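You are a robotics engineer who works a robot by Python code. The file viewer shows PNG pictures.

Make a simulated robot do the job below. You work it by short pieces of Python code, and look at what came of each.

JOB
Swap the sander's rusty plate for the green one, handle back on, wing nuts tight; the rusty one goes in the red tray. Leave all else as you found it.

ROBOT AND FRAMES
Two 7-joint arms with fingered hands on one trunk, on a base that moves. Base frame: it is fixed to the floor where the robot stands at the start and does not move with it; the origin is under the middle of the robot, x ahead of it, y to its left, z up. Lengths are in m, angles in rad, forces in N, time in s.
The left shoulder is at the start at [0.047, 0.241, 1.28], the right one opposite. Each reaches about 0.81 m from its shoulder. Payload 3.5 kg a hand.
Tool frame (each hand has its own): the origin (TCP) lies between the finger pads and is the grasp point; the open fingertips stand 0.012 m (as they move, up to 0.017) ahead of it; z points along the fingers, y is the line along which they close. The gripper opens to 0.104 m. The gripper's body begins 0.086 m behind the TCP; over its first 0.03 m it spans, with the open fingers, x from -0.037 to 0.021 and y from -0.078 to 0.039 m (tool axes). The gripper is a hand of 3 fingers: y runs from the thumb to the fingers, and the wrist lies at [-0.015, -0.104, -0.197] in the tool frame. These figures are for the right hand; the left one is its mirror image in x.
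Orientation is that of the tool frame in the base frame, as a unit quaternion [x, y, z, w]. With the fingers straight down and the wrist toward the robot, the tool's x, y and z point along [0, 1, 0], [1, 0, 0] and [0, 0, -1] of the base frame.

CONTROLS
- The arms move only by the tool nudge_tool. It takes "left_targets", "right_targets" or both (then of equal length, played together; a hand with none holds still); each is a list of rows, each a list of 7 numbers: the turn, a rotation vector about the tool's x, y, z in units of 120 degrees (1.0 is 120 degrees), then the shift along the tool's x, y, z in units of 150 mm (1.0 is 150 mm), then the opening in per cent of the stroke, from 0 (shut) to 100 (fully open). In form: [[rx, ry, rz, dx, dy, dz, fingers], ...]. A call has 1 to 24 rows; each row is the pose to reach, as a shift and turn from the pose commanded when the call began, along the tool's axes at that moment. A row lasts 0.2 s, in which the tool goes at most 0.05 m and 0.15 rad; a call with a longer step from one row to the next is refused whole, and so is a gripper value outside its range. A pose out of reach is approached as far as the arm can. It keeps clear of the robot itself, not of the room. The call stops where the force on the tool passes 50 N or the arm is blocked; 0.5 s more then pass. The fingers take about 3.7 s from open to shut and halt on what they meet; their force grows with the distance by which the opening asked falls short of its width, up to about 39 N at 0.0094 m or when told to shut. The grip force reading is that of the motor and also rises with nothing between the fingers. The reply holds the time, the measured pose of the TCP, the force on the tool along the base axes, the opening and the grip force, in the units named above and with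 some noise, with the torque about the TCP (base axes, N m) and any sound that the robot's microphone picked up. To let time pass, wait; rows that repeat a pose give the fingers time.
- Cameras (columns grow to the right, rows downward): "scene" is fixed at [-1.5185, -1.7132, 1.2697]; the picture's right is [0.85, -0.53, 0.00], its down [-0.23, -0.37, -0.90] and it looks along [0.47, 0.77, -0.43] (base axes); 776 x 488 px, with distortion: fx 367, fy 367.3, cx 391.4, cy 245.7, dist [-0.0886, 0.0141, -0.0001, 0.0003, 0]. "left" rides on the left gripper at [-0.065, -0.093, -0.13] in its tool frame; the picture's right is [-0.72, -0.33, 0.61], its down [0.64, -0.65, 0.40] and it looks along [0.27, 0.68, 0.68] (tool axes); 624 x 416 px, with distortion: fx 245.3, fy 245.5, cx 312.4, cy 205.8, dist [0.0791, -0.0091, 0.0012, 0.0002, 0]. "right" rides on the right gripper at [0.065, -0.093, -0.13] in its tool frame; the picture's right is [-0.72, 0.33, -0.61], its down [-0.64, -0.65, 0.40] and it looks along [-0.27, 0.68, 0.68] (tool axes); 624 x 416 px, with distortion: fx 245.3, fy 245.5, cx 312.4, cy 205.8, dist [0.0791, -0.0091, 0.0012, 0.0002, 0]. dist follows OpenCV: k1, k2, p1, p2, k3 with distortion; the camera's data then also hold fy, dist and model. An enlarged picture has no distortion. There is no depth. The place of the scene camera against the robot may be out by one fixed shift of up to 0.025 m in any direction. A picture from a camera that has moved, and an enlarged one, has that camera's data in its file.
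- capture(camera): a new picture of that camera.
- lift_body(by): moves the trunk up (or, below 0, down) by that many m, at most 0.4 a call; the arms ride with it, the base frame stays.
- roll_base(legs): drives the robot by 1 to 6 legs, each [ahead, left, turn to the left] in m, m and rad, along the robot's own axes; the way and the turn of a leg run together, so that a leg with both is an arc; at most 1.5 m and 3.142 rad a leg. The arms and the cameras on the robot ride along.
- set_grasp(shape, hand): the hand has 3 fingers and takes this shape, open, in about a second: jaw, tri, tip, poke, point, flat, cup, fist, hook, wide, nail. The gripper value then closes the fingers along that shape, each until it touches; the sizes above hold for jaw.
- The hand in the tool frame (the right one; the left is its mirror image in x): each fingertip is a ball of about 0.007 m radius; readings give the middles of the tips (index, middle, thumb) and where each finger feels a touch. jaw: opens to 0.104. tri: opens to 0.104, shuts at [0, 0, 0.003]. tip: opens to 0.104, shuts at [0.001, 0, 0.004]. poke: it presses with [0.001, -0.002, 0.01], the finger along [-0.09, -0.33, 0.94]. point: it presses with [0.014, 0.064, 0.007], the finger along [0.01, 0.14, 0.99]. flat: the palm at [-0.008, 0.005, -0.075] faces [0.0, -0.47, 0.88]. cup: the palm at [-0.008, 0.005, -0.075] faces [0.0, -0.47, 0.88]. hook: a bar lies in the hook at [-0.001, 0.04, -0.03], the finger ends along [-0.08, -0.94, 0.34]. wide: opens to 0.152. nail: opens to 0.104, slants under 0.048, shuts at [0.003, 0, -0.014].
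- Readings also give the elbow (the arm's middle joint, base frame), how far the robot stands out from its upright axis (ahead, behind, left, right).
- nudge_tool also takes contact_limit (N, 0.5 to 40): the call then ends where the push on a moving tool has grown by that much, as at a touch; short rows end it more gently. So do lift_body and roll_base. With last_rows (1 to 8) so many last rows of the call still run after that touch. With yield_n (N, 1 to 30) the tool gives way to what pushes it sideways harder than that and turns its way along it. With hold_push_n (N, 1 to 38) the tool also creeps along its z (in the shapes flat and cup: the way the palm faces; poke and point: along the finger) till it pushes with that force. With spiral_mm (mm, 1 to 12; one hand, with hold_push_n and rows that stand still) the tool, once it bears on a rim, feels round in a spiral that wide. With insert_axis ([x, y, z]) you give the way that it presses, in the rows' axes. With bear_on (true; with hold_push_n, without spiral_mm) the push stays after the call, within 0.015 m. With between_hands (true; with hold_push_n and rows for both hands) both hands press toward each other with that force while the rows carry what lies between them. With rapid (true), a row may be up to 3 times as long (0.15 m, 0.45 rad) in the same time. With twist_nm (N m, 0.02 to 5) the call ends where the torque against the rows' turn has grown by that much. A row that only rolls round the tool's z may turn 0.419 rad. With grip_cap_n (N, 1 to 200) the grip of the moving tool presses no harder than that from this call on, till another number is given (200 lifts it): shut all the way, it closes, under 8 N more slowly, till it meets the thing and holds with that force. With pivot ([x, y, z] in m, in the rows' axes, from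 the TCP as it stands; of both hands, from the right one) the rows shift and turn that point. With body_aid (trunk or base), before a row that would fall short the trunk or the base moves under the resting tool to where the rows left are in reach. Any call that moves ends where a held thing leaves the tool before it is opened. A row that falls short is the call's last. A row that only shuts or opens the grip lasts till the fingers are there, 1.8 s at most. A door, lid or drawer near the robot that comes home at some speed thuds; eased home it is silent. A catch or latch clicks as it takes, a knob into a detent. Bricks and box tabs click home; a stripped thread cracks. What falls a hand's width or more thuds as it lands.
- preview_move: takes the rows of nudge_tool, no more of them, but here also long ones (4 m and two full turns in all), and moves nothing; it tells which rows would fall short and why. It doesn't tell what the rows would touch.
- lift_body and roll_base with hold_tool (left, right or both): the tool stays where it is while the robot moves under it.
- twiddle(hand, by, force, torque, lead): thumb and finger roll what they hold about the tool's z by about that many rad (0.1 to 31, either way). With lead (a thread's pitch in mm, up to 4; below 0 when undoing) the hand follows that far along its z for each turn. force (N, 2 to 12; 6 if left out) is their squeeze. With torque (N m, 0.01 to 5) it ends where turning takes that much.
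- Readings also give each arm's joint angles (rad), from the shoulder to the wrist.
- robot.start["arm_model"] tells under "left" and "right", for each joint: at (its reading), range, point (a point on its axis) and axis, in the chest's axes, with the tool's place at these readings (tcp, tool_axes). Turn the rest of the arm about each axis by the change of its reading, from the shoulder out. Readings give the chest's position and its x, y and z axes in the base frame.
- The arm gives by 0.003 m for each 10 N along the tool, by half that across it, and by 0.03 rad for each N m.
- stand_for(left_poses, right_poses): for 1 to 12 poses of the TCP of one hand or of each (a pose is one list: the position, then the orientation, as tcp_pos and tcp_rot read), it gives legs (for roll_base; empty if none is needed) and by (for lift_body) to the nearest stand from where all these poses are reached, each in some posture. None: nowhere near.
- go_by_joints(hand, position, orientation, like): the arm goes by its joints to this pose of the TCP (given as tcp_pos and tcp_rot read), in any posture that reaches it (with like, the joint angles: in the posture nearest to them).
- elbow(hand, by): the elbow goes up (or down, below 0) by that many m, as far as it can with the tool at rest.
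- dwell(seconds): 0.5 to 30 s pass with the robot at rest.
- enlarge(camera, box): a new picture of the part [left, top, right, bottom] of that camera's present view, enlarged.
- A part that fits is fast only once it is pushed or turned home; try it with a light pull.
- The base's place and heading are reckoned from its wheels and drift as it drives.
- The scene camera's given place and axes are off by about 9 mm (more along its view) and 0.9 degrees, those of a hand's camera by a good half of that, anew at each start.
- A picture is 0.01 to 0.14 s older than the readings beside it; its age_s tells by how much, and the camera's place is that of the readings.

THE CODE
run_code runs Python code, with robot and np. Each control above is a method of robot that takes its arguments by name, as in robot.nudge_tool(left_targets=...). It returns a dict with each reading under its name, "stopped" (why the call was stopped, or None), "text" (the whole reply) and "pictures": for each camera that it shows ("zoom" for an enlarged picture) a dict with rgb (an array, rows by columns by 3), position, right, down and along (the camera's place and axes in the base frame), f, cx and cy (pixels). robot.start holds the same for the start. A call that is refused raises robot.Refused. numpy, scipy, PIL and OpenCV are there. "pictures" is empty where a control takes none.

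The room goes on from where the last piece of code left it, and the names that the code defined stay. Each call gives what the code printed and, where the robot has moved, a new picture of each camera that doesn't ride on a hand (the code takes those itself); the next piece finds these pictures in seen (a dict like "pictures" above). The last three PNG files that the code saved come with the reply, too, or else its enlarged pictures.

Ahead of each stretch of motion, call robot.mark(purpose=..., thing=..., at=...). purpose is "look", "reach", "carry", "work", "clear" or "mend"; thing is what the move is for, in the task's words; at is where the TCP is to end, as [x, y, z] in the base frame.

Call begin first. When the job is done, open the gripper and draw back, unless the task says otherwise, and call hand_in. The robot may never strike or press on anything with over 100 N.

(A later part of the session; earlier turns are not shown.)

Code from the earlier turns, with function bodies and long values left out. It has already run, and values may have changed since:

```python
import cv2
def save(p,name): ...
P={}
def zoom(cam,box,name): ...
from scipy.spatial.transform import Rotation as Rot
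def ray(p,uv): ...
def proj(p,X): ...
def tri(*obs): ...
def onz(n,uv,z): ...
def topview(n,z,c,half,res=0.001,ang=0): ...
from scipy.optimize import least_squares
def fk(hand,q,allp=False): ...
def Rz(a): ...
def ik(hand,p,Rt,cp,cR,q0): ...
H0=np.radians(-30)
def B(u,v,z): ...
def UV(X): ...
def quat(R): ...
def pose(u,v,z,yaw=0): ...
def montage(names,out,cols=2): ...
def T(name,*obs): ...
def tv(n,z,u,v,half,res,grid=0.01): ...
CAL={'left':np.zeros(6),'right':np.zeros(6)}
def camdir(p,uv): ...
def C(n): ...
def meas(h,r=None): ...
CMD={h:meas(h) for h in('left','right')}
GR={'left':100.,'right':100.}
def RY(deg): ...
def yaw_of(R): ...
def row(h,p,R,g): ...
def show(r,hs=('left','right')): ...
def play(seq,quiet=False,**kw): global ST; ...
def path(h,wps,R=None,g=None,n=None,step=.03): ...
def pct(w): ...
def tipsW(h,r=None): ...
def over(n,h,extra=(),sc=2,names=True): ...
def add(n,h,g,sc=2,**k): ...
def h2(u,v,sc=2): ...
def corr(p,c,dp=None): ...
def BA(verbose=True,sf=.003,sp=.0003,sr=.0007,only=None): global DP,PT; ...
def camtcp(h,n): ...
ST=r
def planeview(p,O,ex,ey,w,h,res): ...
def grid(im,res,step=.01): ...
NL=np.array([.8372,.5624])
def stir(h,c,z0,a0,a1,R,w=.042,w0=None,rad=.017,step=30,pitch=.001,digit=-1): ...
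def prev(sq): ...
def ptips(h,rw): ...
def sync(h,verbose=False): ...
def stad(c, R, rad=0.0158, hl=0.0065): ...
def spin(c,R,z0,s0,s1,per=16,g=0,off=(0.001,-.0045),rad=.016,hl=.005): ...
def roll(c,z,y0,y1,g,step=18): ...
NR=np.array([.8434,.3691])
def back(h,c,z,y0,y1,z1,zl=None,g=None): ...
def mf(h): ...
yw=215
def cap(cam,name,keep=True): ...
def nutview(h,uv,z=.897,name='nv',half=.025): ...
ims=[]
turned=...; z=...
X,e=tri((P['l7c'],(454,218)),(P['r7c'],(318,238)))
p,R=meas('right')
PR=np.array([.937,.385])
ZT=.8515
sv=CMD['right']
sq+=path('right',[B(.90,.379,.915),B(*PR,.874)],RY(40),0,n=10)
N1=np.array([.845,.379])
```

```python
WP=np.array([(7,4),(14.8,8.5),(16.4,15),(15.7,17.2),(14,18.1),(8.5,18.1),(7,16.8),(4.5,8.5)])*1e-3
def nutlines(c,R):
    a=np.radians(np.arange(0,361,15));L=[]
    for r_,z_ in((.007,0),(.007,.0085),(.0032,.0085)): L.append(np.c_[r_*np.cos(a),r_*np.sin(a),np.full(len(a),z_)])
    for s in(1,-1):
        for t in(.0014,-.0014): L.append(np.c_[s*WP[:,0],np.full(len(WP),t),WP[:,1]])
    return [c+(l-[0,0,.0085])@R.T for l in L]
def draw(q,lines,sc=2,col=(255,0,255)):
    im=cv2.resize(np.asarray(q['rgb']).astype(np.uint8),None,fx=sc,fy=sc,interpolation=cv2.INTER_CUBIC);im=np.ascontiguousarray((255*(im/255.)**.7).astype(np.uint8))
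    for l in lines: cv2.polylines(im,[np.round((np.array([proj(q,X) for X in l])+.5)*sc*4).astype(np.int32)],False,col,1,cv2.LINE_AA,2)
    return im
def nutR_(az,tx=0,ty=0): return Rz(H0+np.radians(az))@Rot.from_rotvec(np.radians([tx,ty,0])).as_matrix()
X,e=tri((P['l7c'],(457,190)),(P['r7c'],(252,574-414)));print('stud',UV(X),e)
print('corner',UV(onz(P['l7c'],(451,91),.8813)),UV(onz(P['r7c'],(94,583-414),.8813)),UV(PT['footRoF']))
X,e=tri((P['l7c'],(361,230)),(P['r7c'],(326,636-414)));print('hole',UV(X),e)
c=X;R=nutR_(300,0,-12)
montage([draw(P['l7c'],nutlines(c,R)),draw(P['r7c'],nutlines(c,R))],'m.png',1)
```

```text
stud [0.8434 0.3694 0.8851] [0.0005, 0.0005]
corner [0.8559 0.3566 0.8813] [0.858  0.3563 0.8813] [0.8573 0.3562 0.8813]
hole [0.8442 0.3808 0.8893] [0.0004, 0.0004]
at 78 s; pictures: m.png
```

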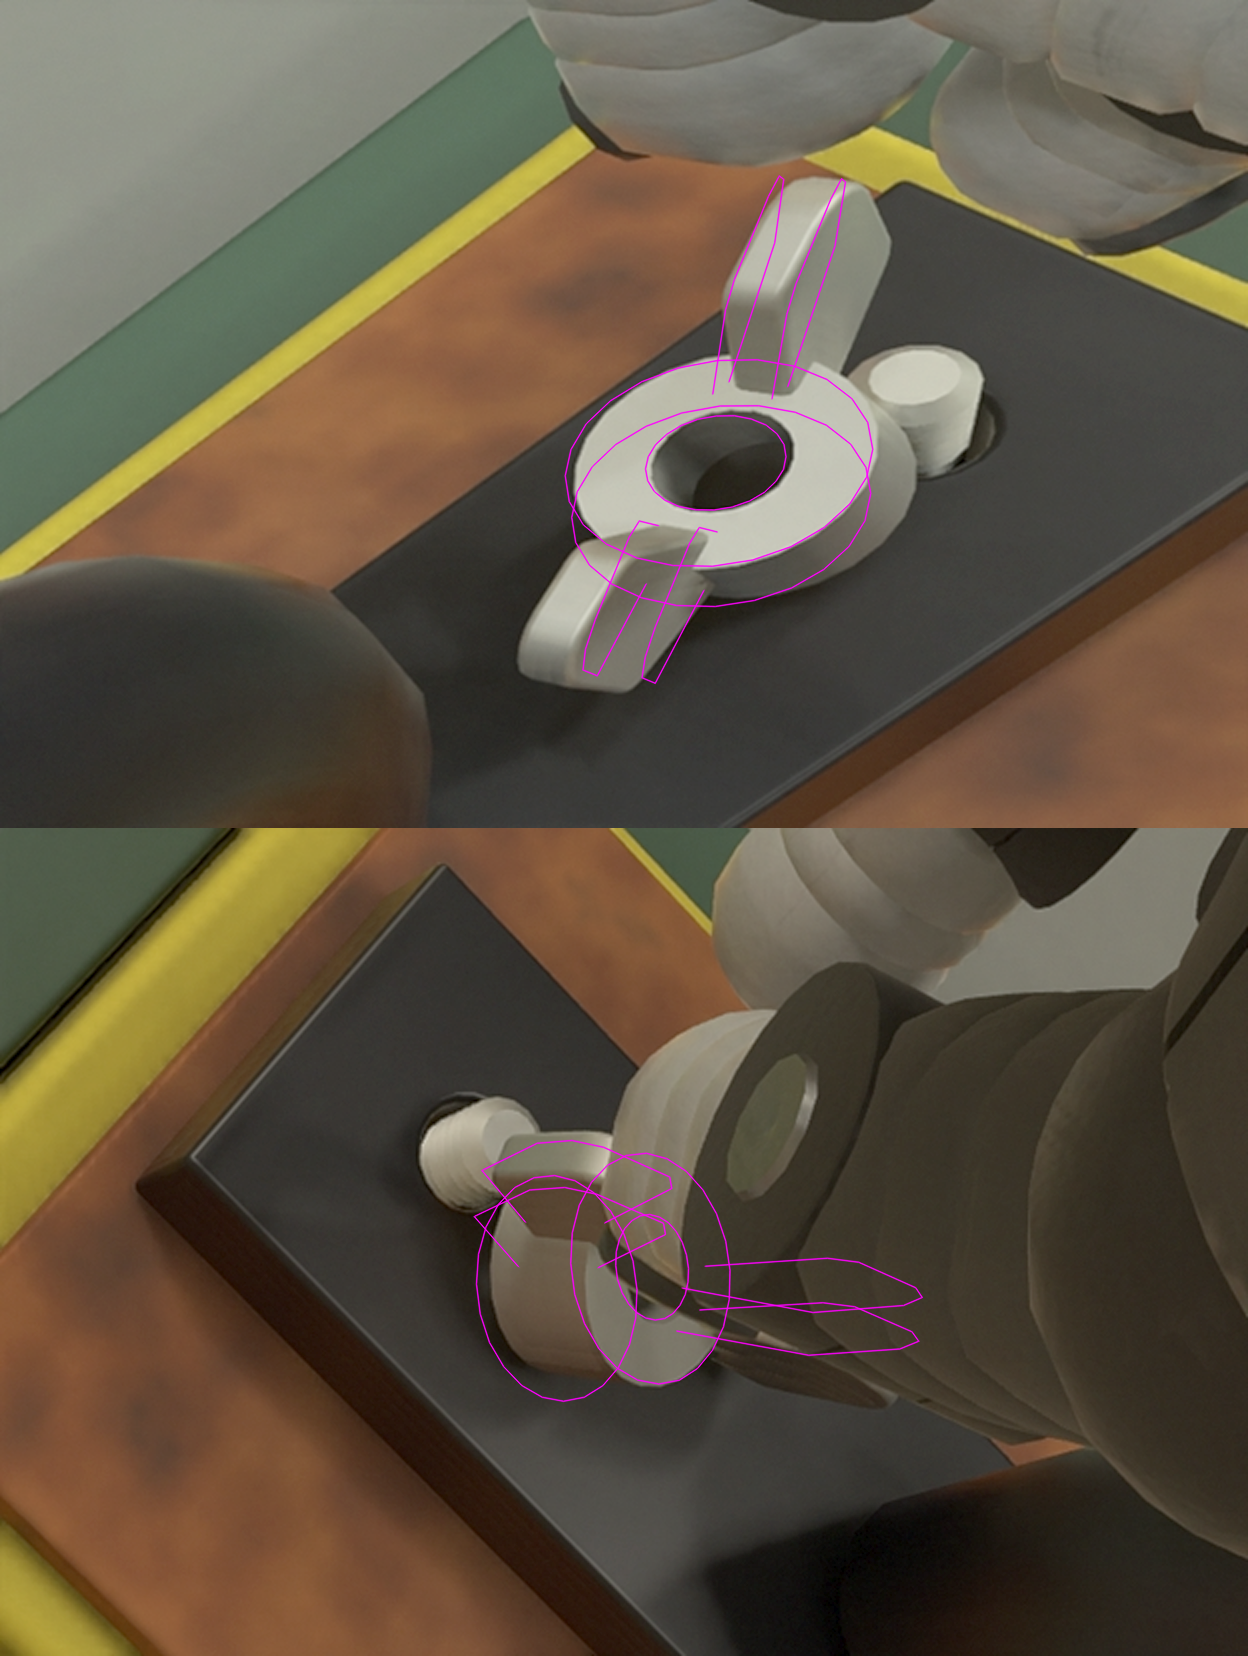

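```python
def fitnut(obs,x0,extra=None):
    def f(x):
        R=nutR_(*x[3:6]);out=[]
        for i,(q,pts) in enumerate(obs):
            for m,uv in pts:
                X=x[:3]+R@((np.array(m)-[0,0,8.5])*1e-3)+(x[6:9] if i==0 else -x[6:9]);o,d=ray(q,uv);v=X-o;out.append((v-d*(v@d))/.0003)
        out.append(x[6:9]/.001)
        if extra: out.append(extra(x,R))
        return np.concatenate(out)
    s=least_squares(f,np.r_[x0,0,0,0],x_scale=[.001]*3+[1]*3+[.001]*3);print('nut',UV(s.x[:3]),s.x[3:6],UV(s.x[6:]),'cost',s.cost);return s.x
oL=[((0,0,8.5),h2(722,461)),((4.5,0,8.5),h2(768,392)),((-4.5,0,8.5),h2(683,528)),((14.8,-1.4,8.5),h2(890,242)),((-14.8,-1.4,8.5),h2(630,691)),((-15.7,1.4,17.2),h2(518,662)),((7.5,-1.4,17.5),h2(783,305))]
oR=[((-15.7,1.4,17.2),h2(890,575)),((14.8,1.4,8.5),h2(493,344)),((0,0,8.5),h2(655,449))]
x=fitnut([(P['l7c'],oL),(P['r7c'],oR)],np.r_[c,297,-10,-12],lambda x,R:[(min(l[:,2].min() for l in nutlines(x[:3],R))-.8811)/.0003])
R=nutR_(*x[3:6]);NX=x
montage([draw(P['l7c'],nutlines(x[:3]+x[6:],R)),draw(P['r7c'],nutlines(x[:3]-x[6:],R))],'m.png',1)
print('wing centre',UV(x[:3]+R@[.0105,0,.0037]),'normal',UV(R[:,1]),'axis',UV(R[:,2]))
```

```text
nut [0.844  0.381  0.8914] [290.688   -7.1103 -18.9019] [-0.0013  0.0007  0.0005] cost 7.57700208393117
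wing centre [0.8477 0.3731 0.8983] normal [ 0.9355  0.3316 -0.1215] axis [-0.0004  0.3452  0.9385]
at 78 s; pictures: m.png
```

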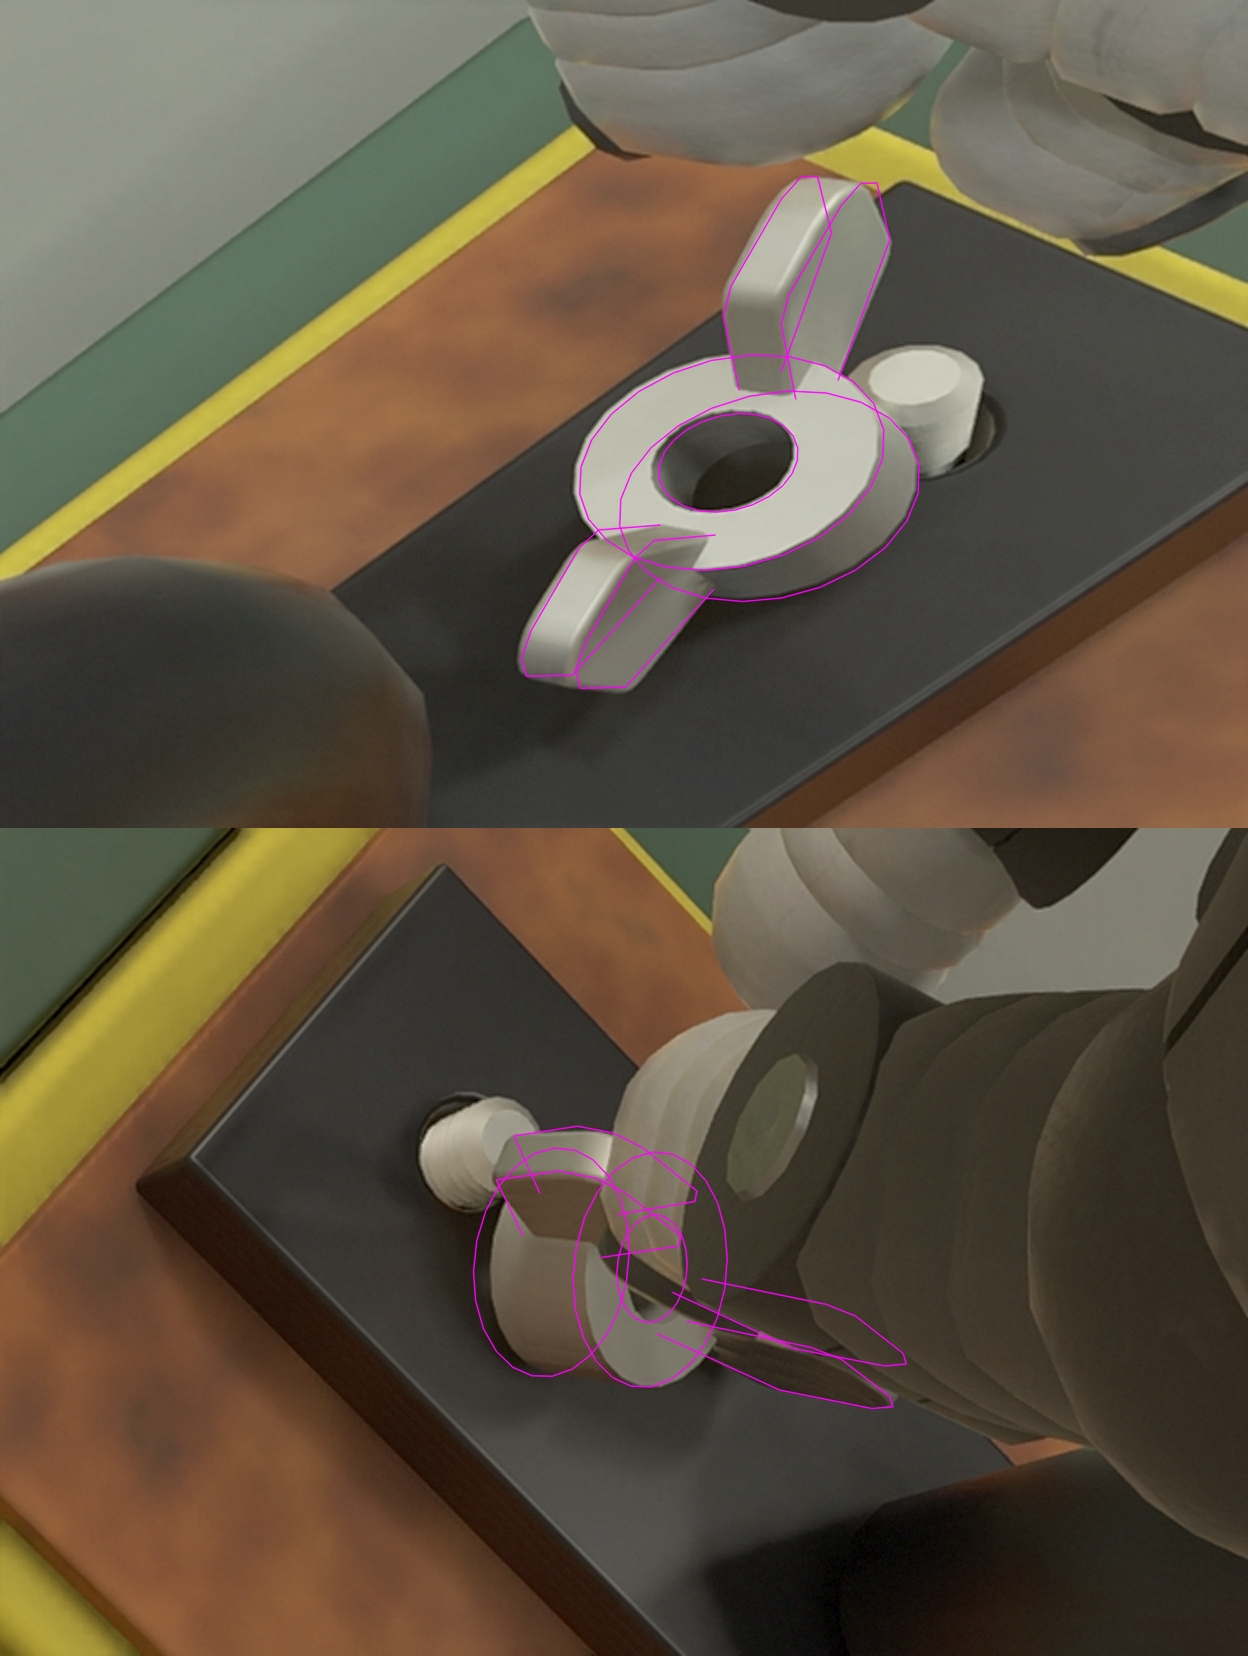

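```python
CMD['right']=sync('right',True)
W1=np.array([.849,.3718])
robot.mark(purpose='mend',thing='right wing nut',at=B(*W1,.9012).tolist())
g=pct(.016)
play({'right':[(B(.8455,.370,.923),RY(195),g),(B(.8475,.371,.9225),RY(198),g),(B(*W1,.920),RY(200),g),(B(*W1,.914),RY(200),g),(B(*W1,.907),RY(200),g),(B(*W1,.903),RY(200),g),(B(*W1,.9012),RY(200),g)]})
a=nutview('left',N1,.893,'l7');b=nutview('right',N1,.893,'r7')
tw=tipsW('right');print([UV(t) for t in tw]);R=nutR_(*NX[3:6]);print([R.T@(t-NX[:3]) for t in (tw[0],tw[2])])
montage([draw(P['l7c'],nutlines(NX[:3]+NX[6:],R)+[[tw[0],tw[2]]],1),draw(P['r7c'],nutlines(NX[:3]-NX[6:],R)+[[tw[0],tw[2]]],1)],'m.png',2)
```

```text
sync right [1.0003 1.     0.9997] [0.8434 0.37   0.922 ] [0.8445 0.3695 0.923 ] [0.8445 0.3695 0.923 ] -168.9480727838078 [ 0.003  -0.0025 -1.    ]
t 80.2 stopped None
right uvz [0.849  0.3707 0.9021] yaw -160.2 zax [-0.0012  0.0026 -1.    ] F [-0.6  0.2  0.6] M [ 0.01 -0.02 -0.02] w 0.0152 g 0.0 [[-0.0002, 0.0149, 0.0049], [-0.0091, -0.0036, -0.0479], [0.0004, -0.0159, 0.0029]]
   > right joints allow a turn about the tool's z of: [4.014, -0.698]
[array([0.8349, 0.3658, 0.8972]), array([0.8494, 0.3803, 0.95  ]), array([0.8641, 0.3757, 0.8992])]
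[array([ 0.012 , -0.0142,  0.0002]), array([0.0143, 0.0161, 0.0054])]
at 80 s; pictures: scene, m.png
```

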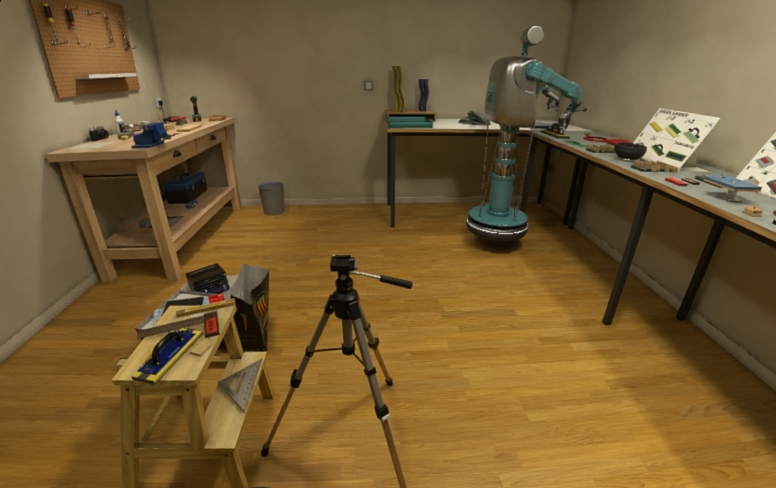

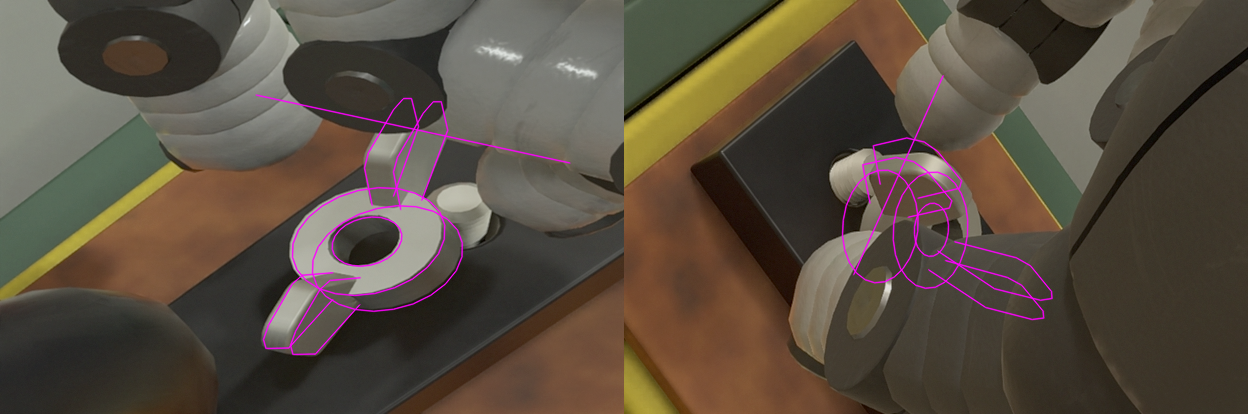

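```python
print(UV(camtcp('right','r7')[0]))
W1=np.array([.8481,.3732])
play({'right':[(B(*W1,.9012),RY(200),g)]+[(B(*W1,.9012),RY(200),0)]*4},grip_cap_n=12)
montage([nutview('left',N1,.893,'l7'),nutview('right',N1,.893,'r7')],'m.png',1);zoom('scene',[540,118,576,141],'sz')
```

```text
[0.8496 0.3733 0.9003]
t 82.1 stopped None
right uvz [0.8488 0.3734 0.8993] yaw -160.2 zax [-0.0012  0.0026 -1.    ] F [ 0.3 -0.2 -0.6] M [-0.01 -0.    0.  ] w 0.0002 g 11.6 [[0.0009, 0.0062, 0.0034], [-0.0079, -0.0032, -0.0554], [-0.001, -0.0059, 0.0026]]
   > left_mean force: [0.04, -0.24, -0.05]
   > right_mean force: [0.06, -0.14, 0.2]
   > right_touch: [[-0.0001, 0.0025, 0.0027], -, [-0.0004, -0.0005, 0.0034]]
   > right joints allow a turn about the tool's z of: [4.014, -0.698]
sz 13.90 times; it has an f, cx and cy of its own (487, 776, 3)
at 82 s; pictures: scene, m.png, sz.png
```

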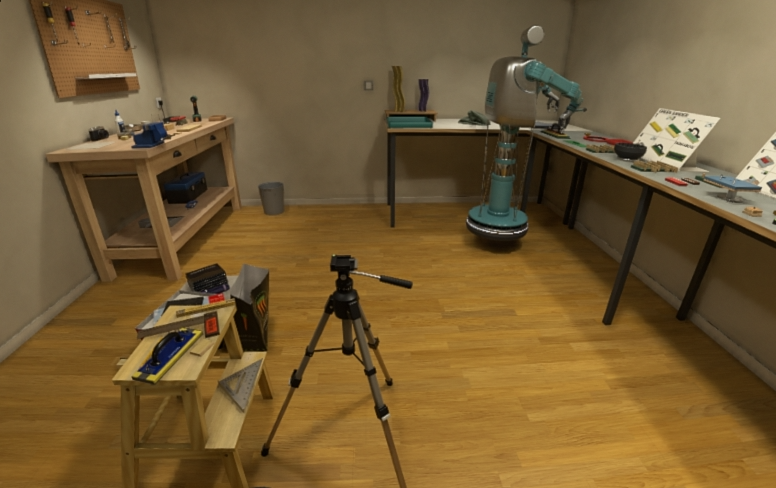

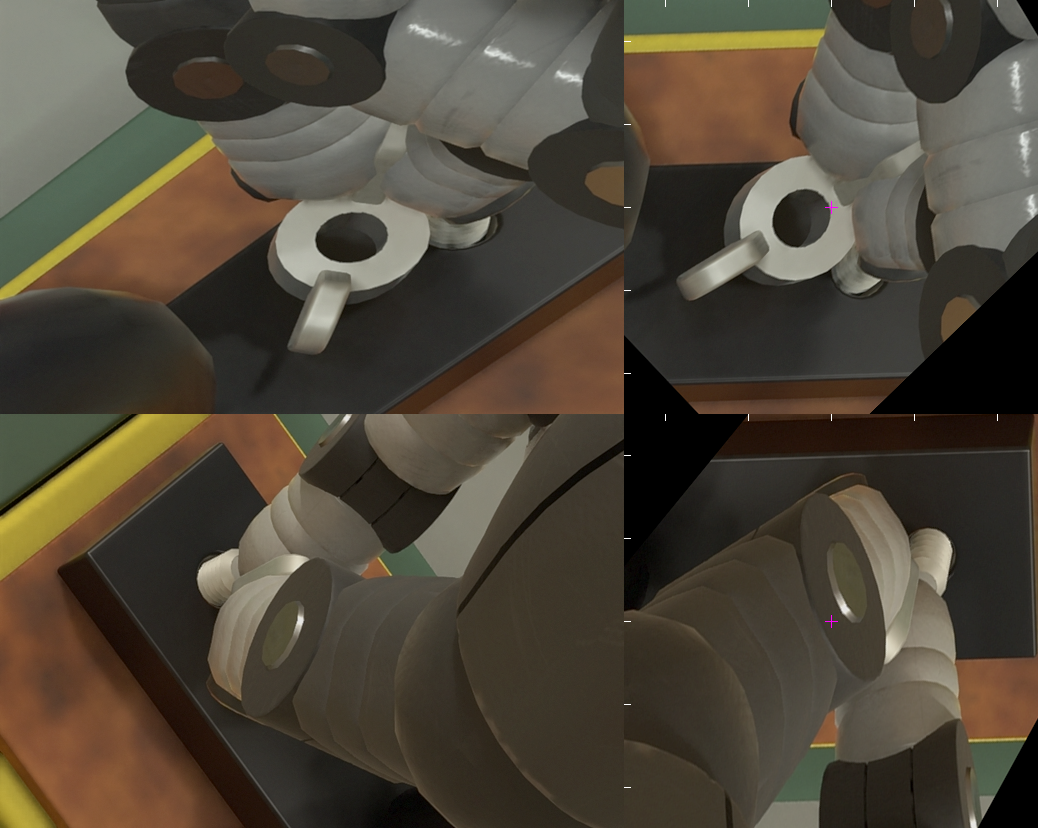

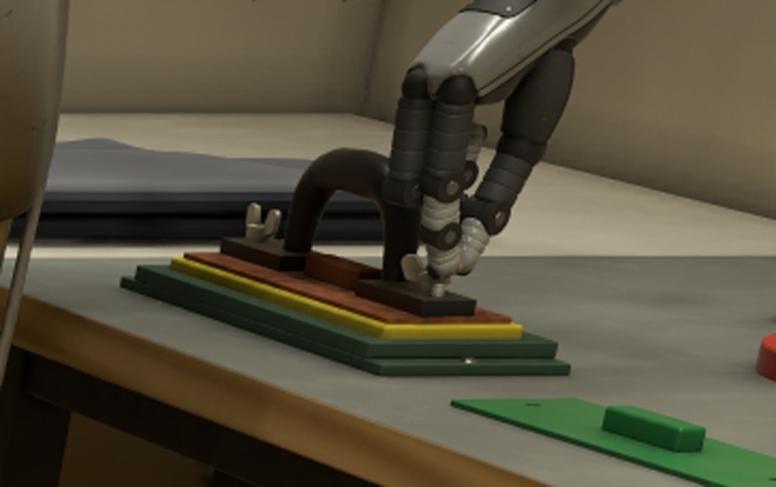

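```python
def chain(h,*segs):
    sv=CMD[h];sg=GR[h];out=[]
    for s in segs:
        out+=s() if callable(s) else s;CMD[h]=(out[-1][0],out[-1][1]);GR[h]=out[-1][2]
    CMD[h]=sv;GR[h]=sg;return out
robot.mark(purpose='carry',thing='right wing nut',at=B(*PR,ZT+.016).tolist())
sq=chain('right',[(B(*W1,.905),RY(200),0),(B(.8495,.3732,.912),RY(198),0)],lambda:path('right',[B(.862,.374,.918),B(.90,.379,.913),B(*PR,.89)],RY(130),0,n=11),roll(PR,.89,130,20,0,18))
prev({'right':sq});play({'right':sq})
montage([nutview('left',PR,.882,'l7'),nutview('right',PR,.882,'r7')],'m.png',1);zoom('scene',[548,118,584,141],'sz')
```

```text
right hand would fall short: row 21 (row 21: the arm is stretched; short by 0.001 m and 4.328 rad; another posture of the arm reaches the last pose; with body_aid the robot looks for a place from which the rows are in reach)
t 86.8 stopped None
right uvz [0.9387 0.3839 0.8897] yaw 20.0 zax [-0.0005  0.0044 -1.    ] F [ 0.7  0.6 -0.1] M [0.   0.01 0.01] w 0.0002 g 12.3 [[0.0009, 0.0062, 0.0034], [-0.0088, -0.0024, -0.0593], [-0.0004, -0.0072, 0.0022]]
   > right_touch: [[0.0013, 0.0003, 0.0026], -, [0.0005, -0.0014, 0.0032]]
   > right joints allow a turn about the tool's z of: [1.745, -1.92]
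sz 13.90 times; it has an f, cx and cy of its own (487, 776, 3)
at 87 s; pictures: scene, m.png, sz.png
```

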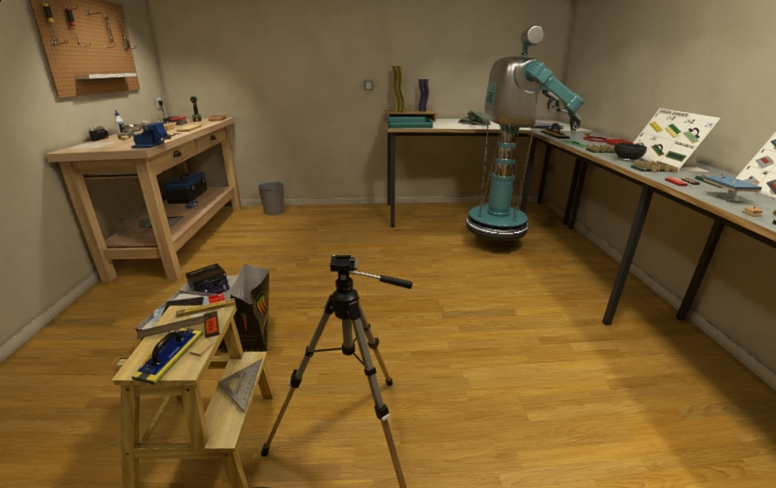

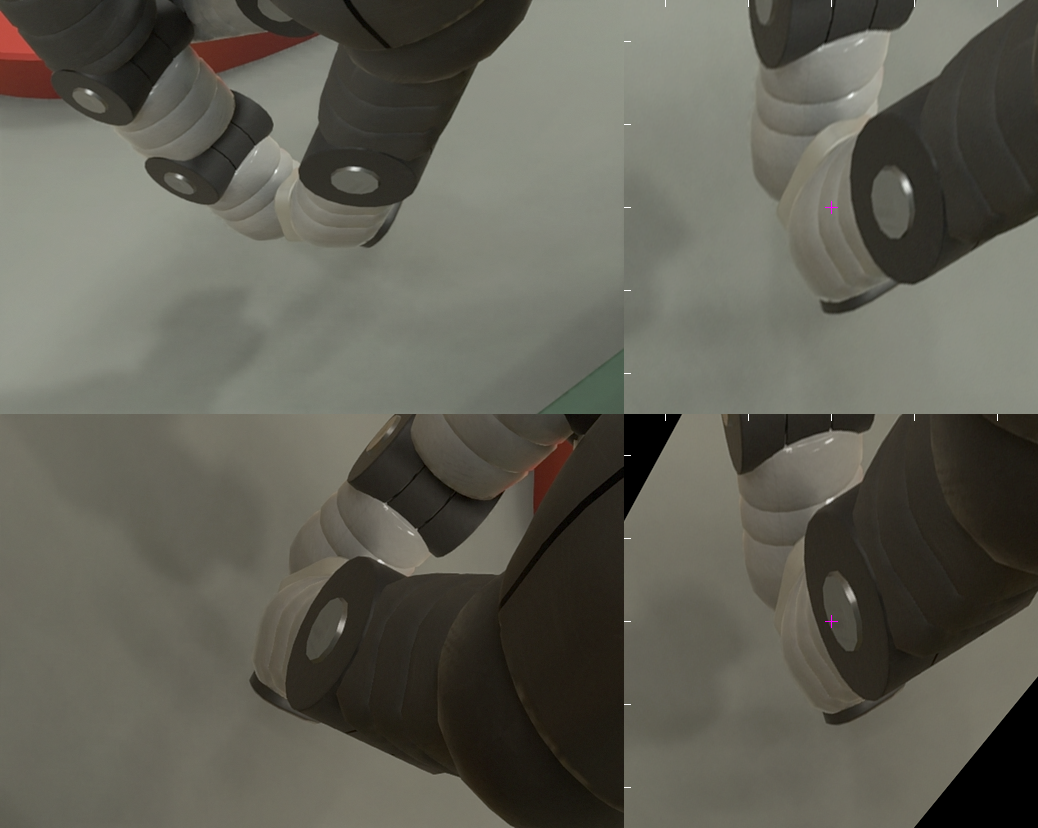

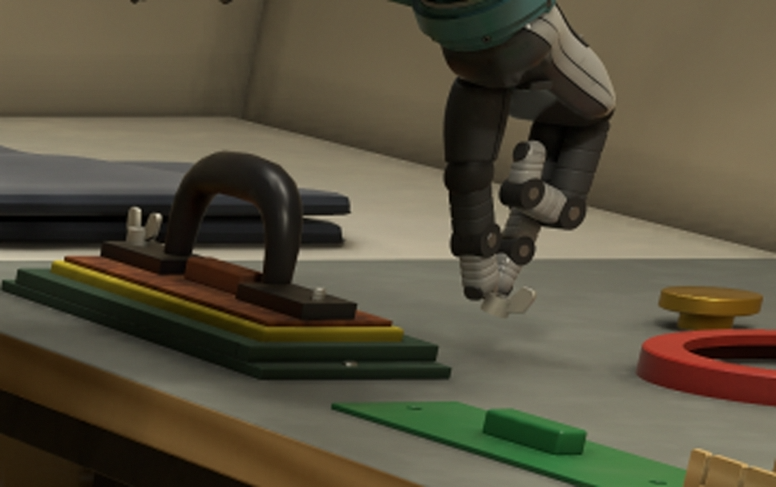

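```python
q=P['sz'];tw=tipsW('right')
kn=[(B(.843,.3694,.8873),(319,290)),(PT['gNL'],(332,405)),(PT['gFL'],(458,402)),(PT['ghL'],(415,407)),(PT['fixFR'],(451,365)),(PT['rivR'],(351,364)),(PT['nutL'],(140,228)),(PT['knob'],(711,292)),(PT['footRoF'],(357,304))]
s=least_squares(lambda c:np.r_[np.concatenate([proj(corr(q,c),X)-uv for X,uv in kn])/1.5,c/np.r_[[.015]*3,[.015]*3]],np.zeros(6),x_scale=.001);CAL['scene']=s.x;print(s.x,s.fun.round(1))
def scz(X,w=30,name='sz'):
    c=proj(corr(P['s0'],CAL['scene']),X);P[name]=robot.enlarge(camera='scene',box=[int(c[0]-w/2),int(c[1]-w*.314),int(c[0]+w/2),int(c[1]+w*.314)])['pictures']['zoom'];P[name+'c']=corr(P[name],CAL['scene']);return P[name+'c']
def crop(q,X,lines=(),sc=4,w=80,h=60):
    im=draw(q,lines,sc);c=((proj(q,X)+.5)*sc).astype(int);im=np.pad(im,((h*sc,h*sc),(w*sc,w*sc),(0,0)));return im[c[1]:c[1]+2*h*sc,c[0]:c[0]+2*w*sc]
pc=(tw[0]+tw[2])/2;q=scz(pc);ims=[crop(q,pc,w=70,h=55)]
for t in (20,32,44):
    R=nutR_(110,0,-t);ims.append(crop(q,pc,nutlines(pc-R@[.0105,0,.003],R),w=70,h=55))
montage(ims,'m.png',2)
```

```text
[ 0.0121 -0.      0.0184 -0.002   0.0001  0.0016] [ 0.  -1.5  0.3 -0.6 -0.5 -0.4 -0.2  1.1  0.8  1.9 -0.4 -0.6  0.9  0.9
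 -0.9 -0.7  0.2 -0.   0.8 -0.   1.2 -0.1  0.   0.1]
at 87 s; pictures: m.png
```

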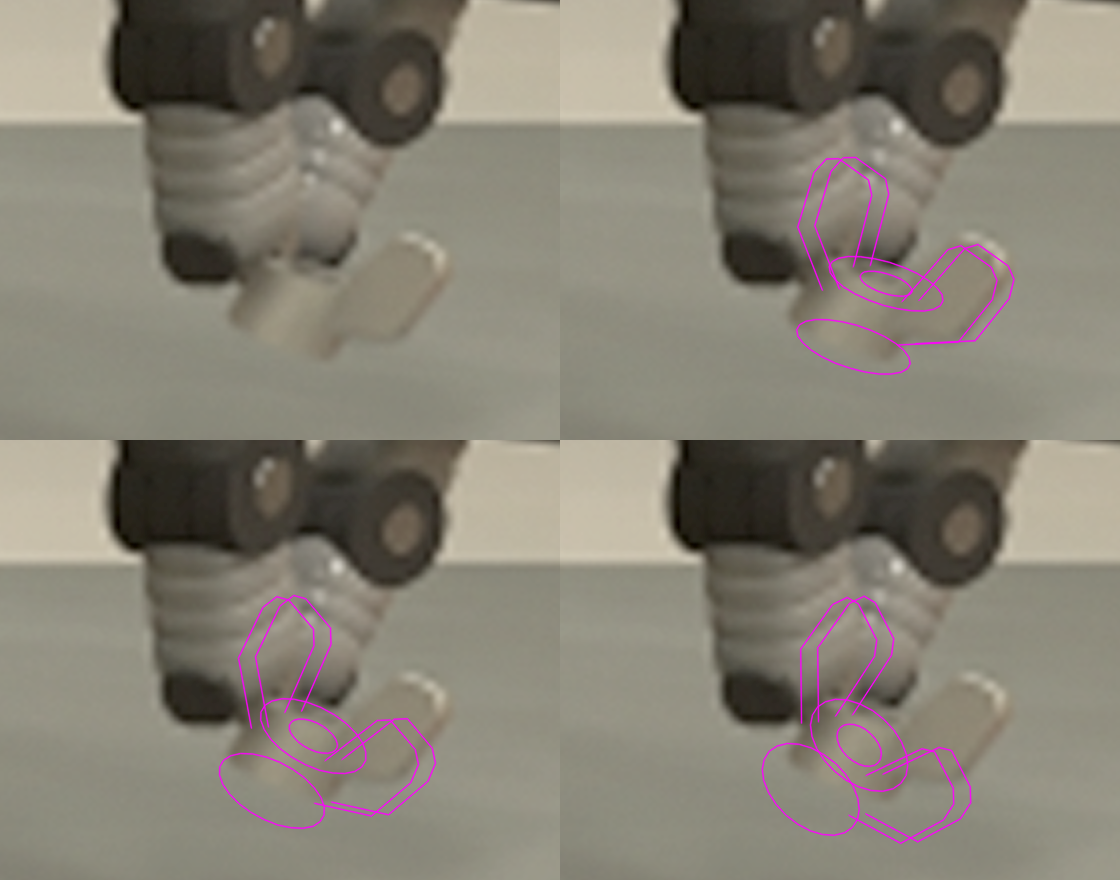

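```python
def tilt(R,ax=0,ay=0): return R@Rot.from_rotvec(np.radians([ax,ay,0])).as_matrix()
R3=tilt(RY(20),0,-13)
sq=chain('right',lambda:path('right',[B(*PR,.873)],R3,0,n=5),[(B(*PR,zz),R3,0) for zz in np.arange(.8715,.862,-.001)])
play({'right':sq},contact_limit=1.5)
tw=tipsW('right');pc=(tw[0]+tw[2])/2;q=scz(pc)
montage([crop(q,pc,w=70,h=55),crop(q,pc,nutlines((pc-nutR_(110)@[.0105,0,0])*[1,1,0]+[0,0,ZT+.0085],nutR_(110)),w=70,h=55)],'m.png')
```

```text
t 90.3 stopped stopped in row 15 (right hand): the force on the tool changed by as much as was asked; the commanded pose now lies on the row's line, as far along as the tool got
right uvz [0.9374 0.3856 0.8655] yaw 19.9 zax [ 0.0721 -0.2083 -0.9754] F [-0.1 -0.2  1.7] M [ 0.01 -0.   -0.02] w 0.0002 g 12.3 [[0.0009, 0.0062, 0.0034], [-0.0088, -0.0024, -0.0593], [0.001, -0.0068, 0.003]]
   > right_touch: [[0.0011, 0.0007, 0.0038], -, [0.0014, -0.0021, 0.0028]]
   > right joints allow a turn about the tool's z of: [1.222, -1.745]
   > stopped in row 15 (right hand): the force on the tool changed by as much as was asked; the commanded pose now lies on the row's line, as far along as the tool got
at 90 s; pictures: scene, m.png
```

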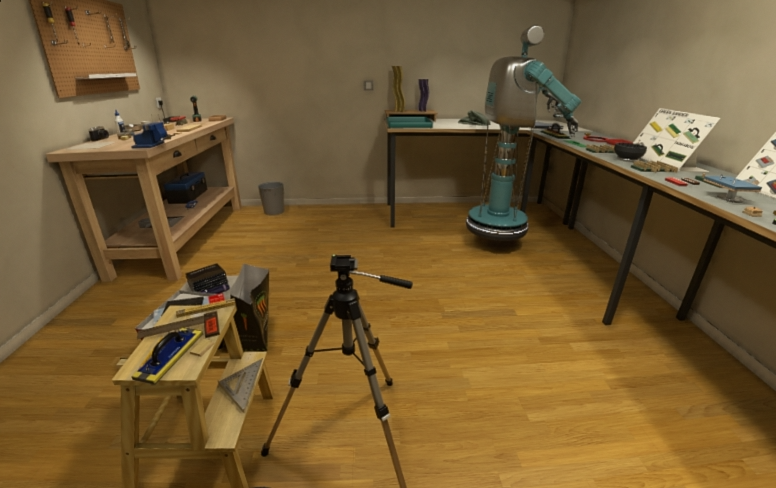

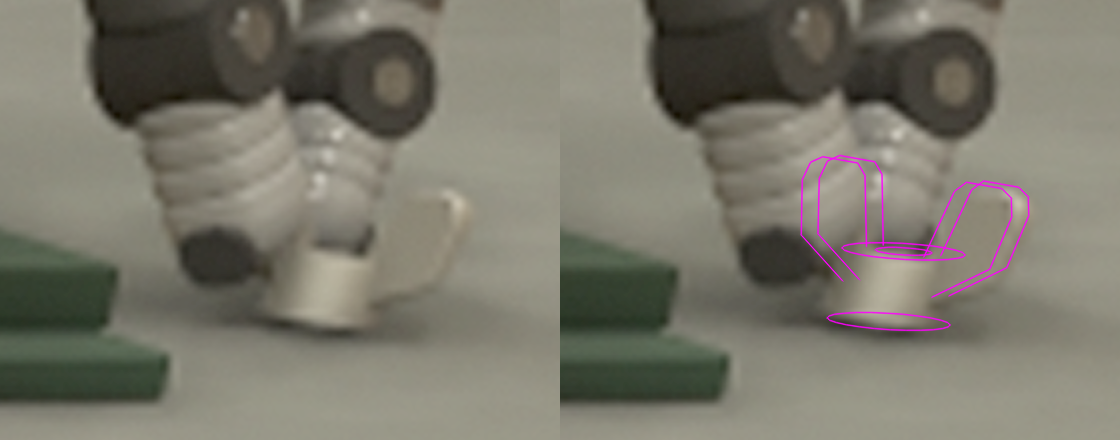

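```python
CMD['right']=sync('right');p0=CMD['right'][0];g=pct(.016)
robot.mark(purpose='clear',thing='right wing nut',at=B(.865,.34,.975).tolist())
play({'right':chain('right',[(p0,R3,g),(p0+[0,0,.004],R3,g),(p0+[0,0,.014],R3,g),(p0+[0,0,.028],tilt(RY(20),0,-11),g)],lambda:path('right',[B(.92,.372,.935),B(.865,.34,.975)],RY(20),pct(.03),n=7))})
robot.mark(purpose='reach',thing='left wing nut',at=B(*NL,.8965).tolist())
sq=path('left',[B(*NL,.921)],RY(-146),pct(.019),n=24);prev({'left':sq});play({'left':sq})
montage([nutview('left',NL,.8898,'l7'),nutview('right',NL,.8898,'r7'),nutview('right',PR,.86,'r8')],'m.png',1);cap('left','l9');S9=ST
```

```text
t 93.8 stopped None
right uvz [0.8652 0.3374 0.9745] yaw 20.0 zax [ 0.0031 -0.0032 -1.    ] F [ 0.7 -0.5 -0.1] M [0.01 0.   0.02] w 0.0291 g 0.1 [[0.0002, 0.0225, 0.0045], [-0.009, -0.0036, -0.0467], [-0.0011, -0.0227, 0.0025]]
   > right joints allow a turn about the tool's z of: [1.745, -4.014]
every row is in reach
t 99.0 stopped None
left uvz [0.8384 0.5623 0.9203] yaw -146.0 zax [-0.0009 -0.0039 -1.    ] F [ 0.   0.  -0.1] M [ 0.02 -0.01  0.02] w 0.0184 g 0.1 [[0.0004, 0.0155, 0.0041], [0.0089, -0.0047, -0.0476], [0.0, -0.0167, 0.0025]]
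   > left joints allow a turn about the tool's z of: [1.745, -3.491]
at 99 s; pictures: scene, m.png, l9.png
```

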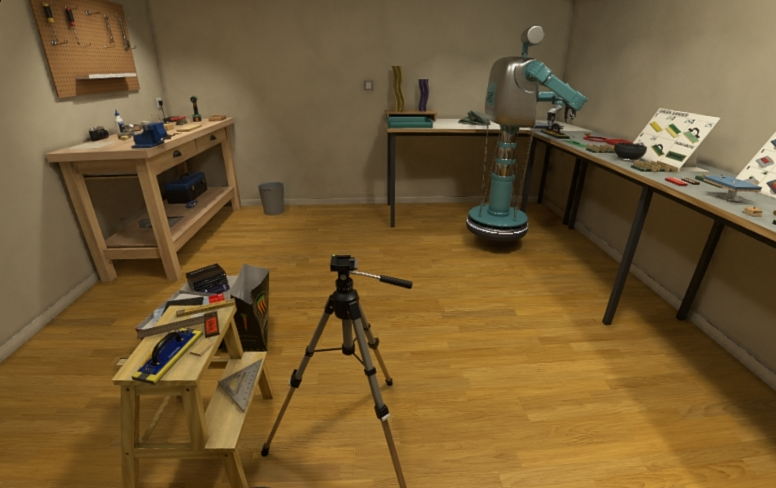

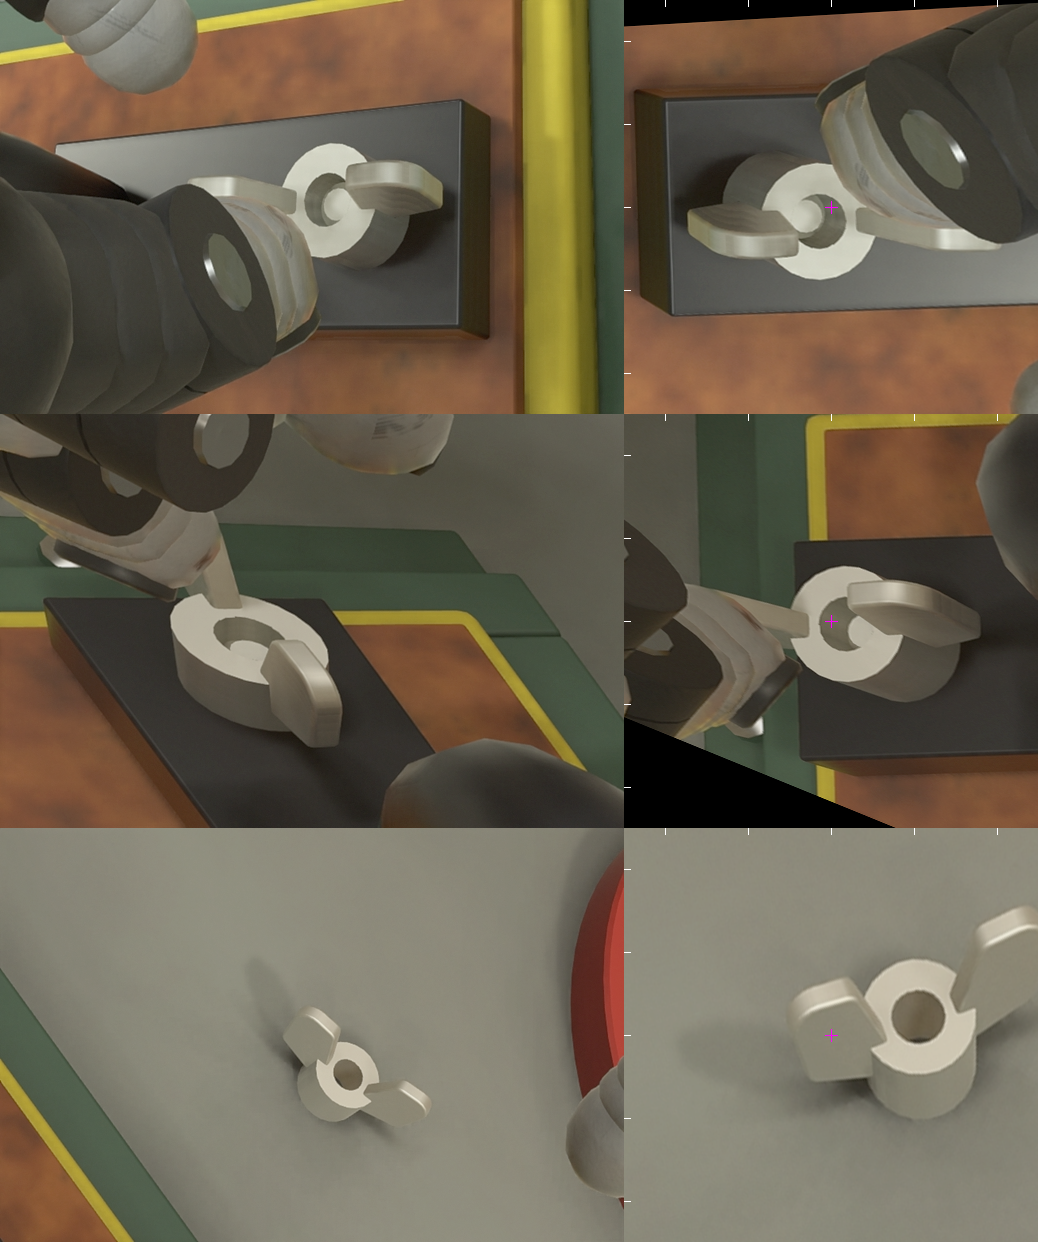

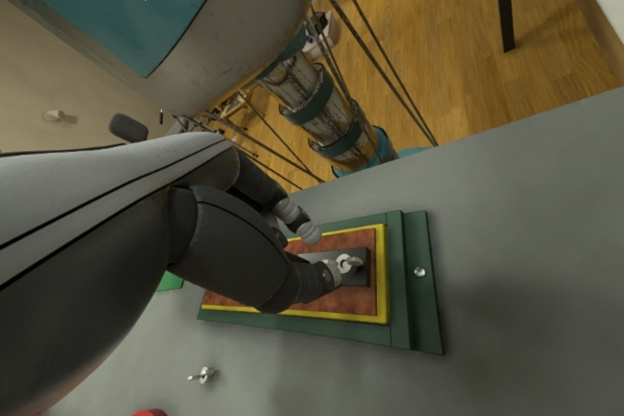

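```python
zoom('left',[250,200,490,360],'l9a');zoom('left',[140,270,320,390],'l9b');over('l9a','left',tipsW('left'));over('l9b','left');
```

```text
l9a 2.67 times; it has an f, cx and cy of its own (414, 624, 3)
l9b 3.59 times; it has an f, cx and cy of its own (414, 624, 3)
l9a fixFL 496.1 403.8; l9a fixNL 457.7 36.1; l9a footLiF 114.7 230.1; l9a footLiN 125.3 149.1; l9a footLoF 302.7 231.2; l9a footLoN 302.7 131.7; l9a nutL 243.6 173.5; l9a rivL 443.8 193.6; l9a rustFL 327.0 309.3; l9a rustNL 324.6 80.0; l9a x0 163.4 108.4; l9a x1 1.6 131.6; l9a x2 205.4 209.7; 
l9b fixFR 189.8 176.2; l9b footLiF 527.9 67.2; l9b footRoF 206.2 69.2; l9b gFL 132.2 67.8; l9b ghL 135.7 1.5; l9b nutR 216.0 21.5; l9b rivR 233.1 43.7; l9b rustFR 207.2 127.6;
at 99 s; pictures: l9a.png, l9b.png
```

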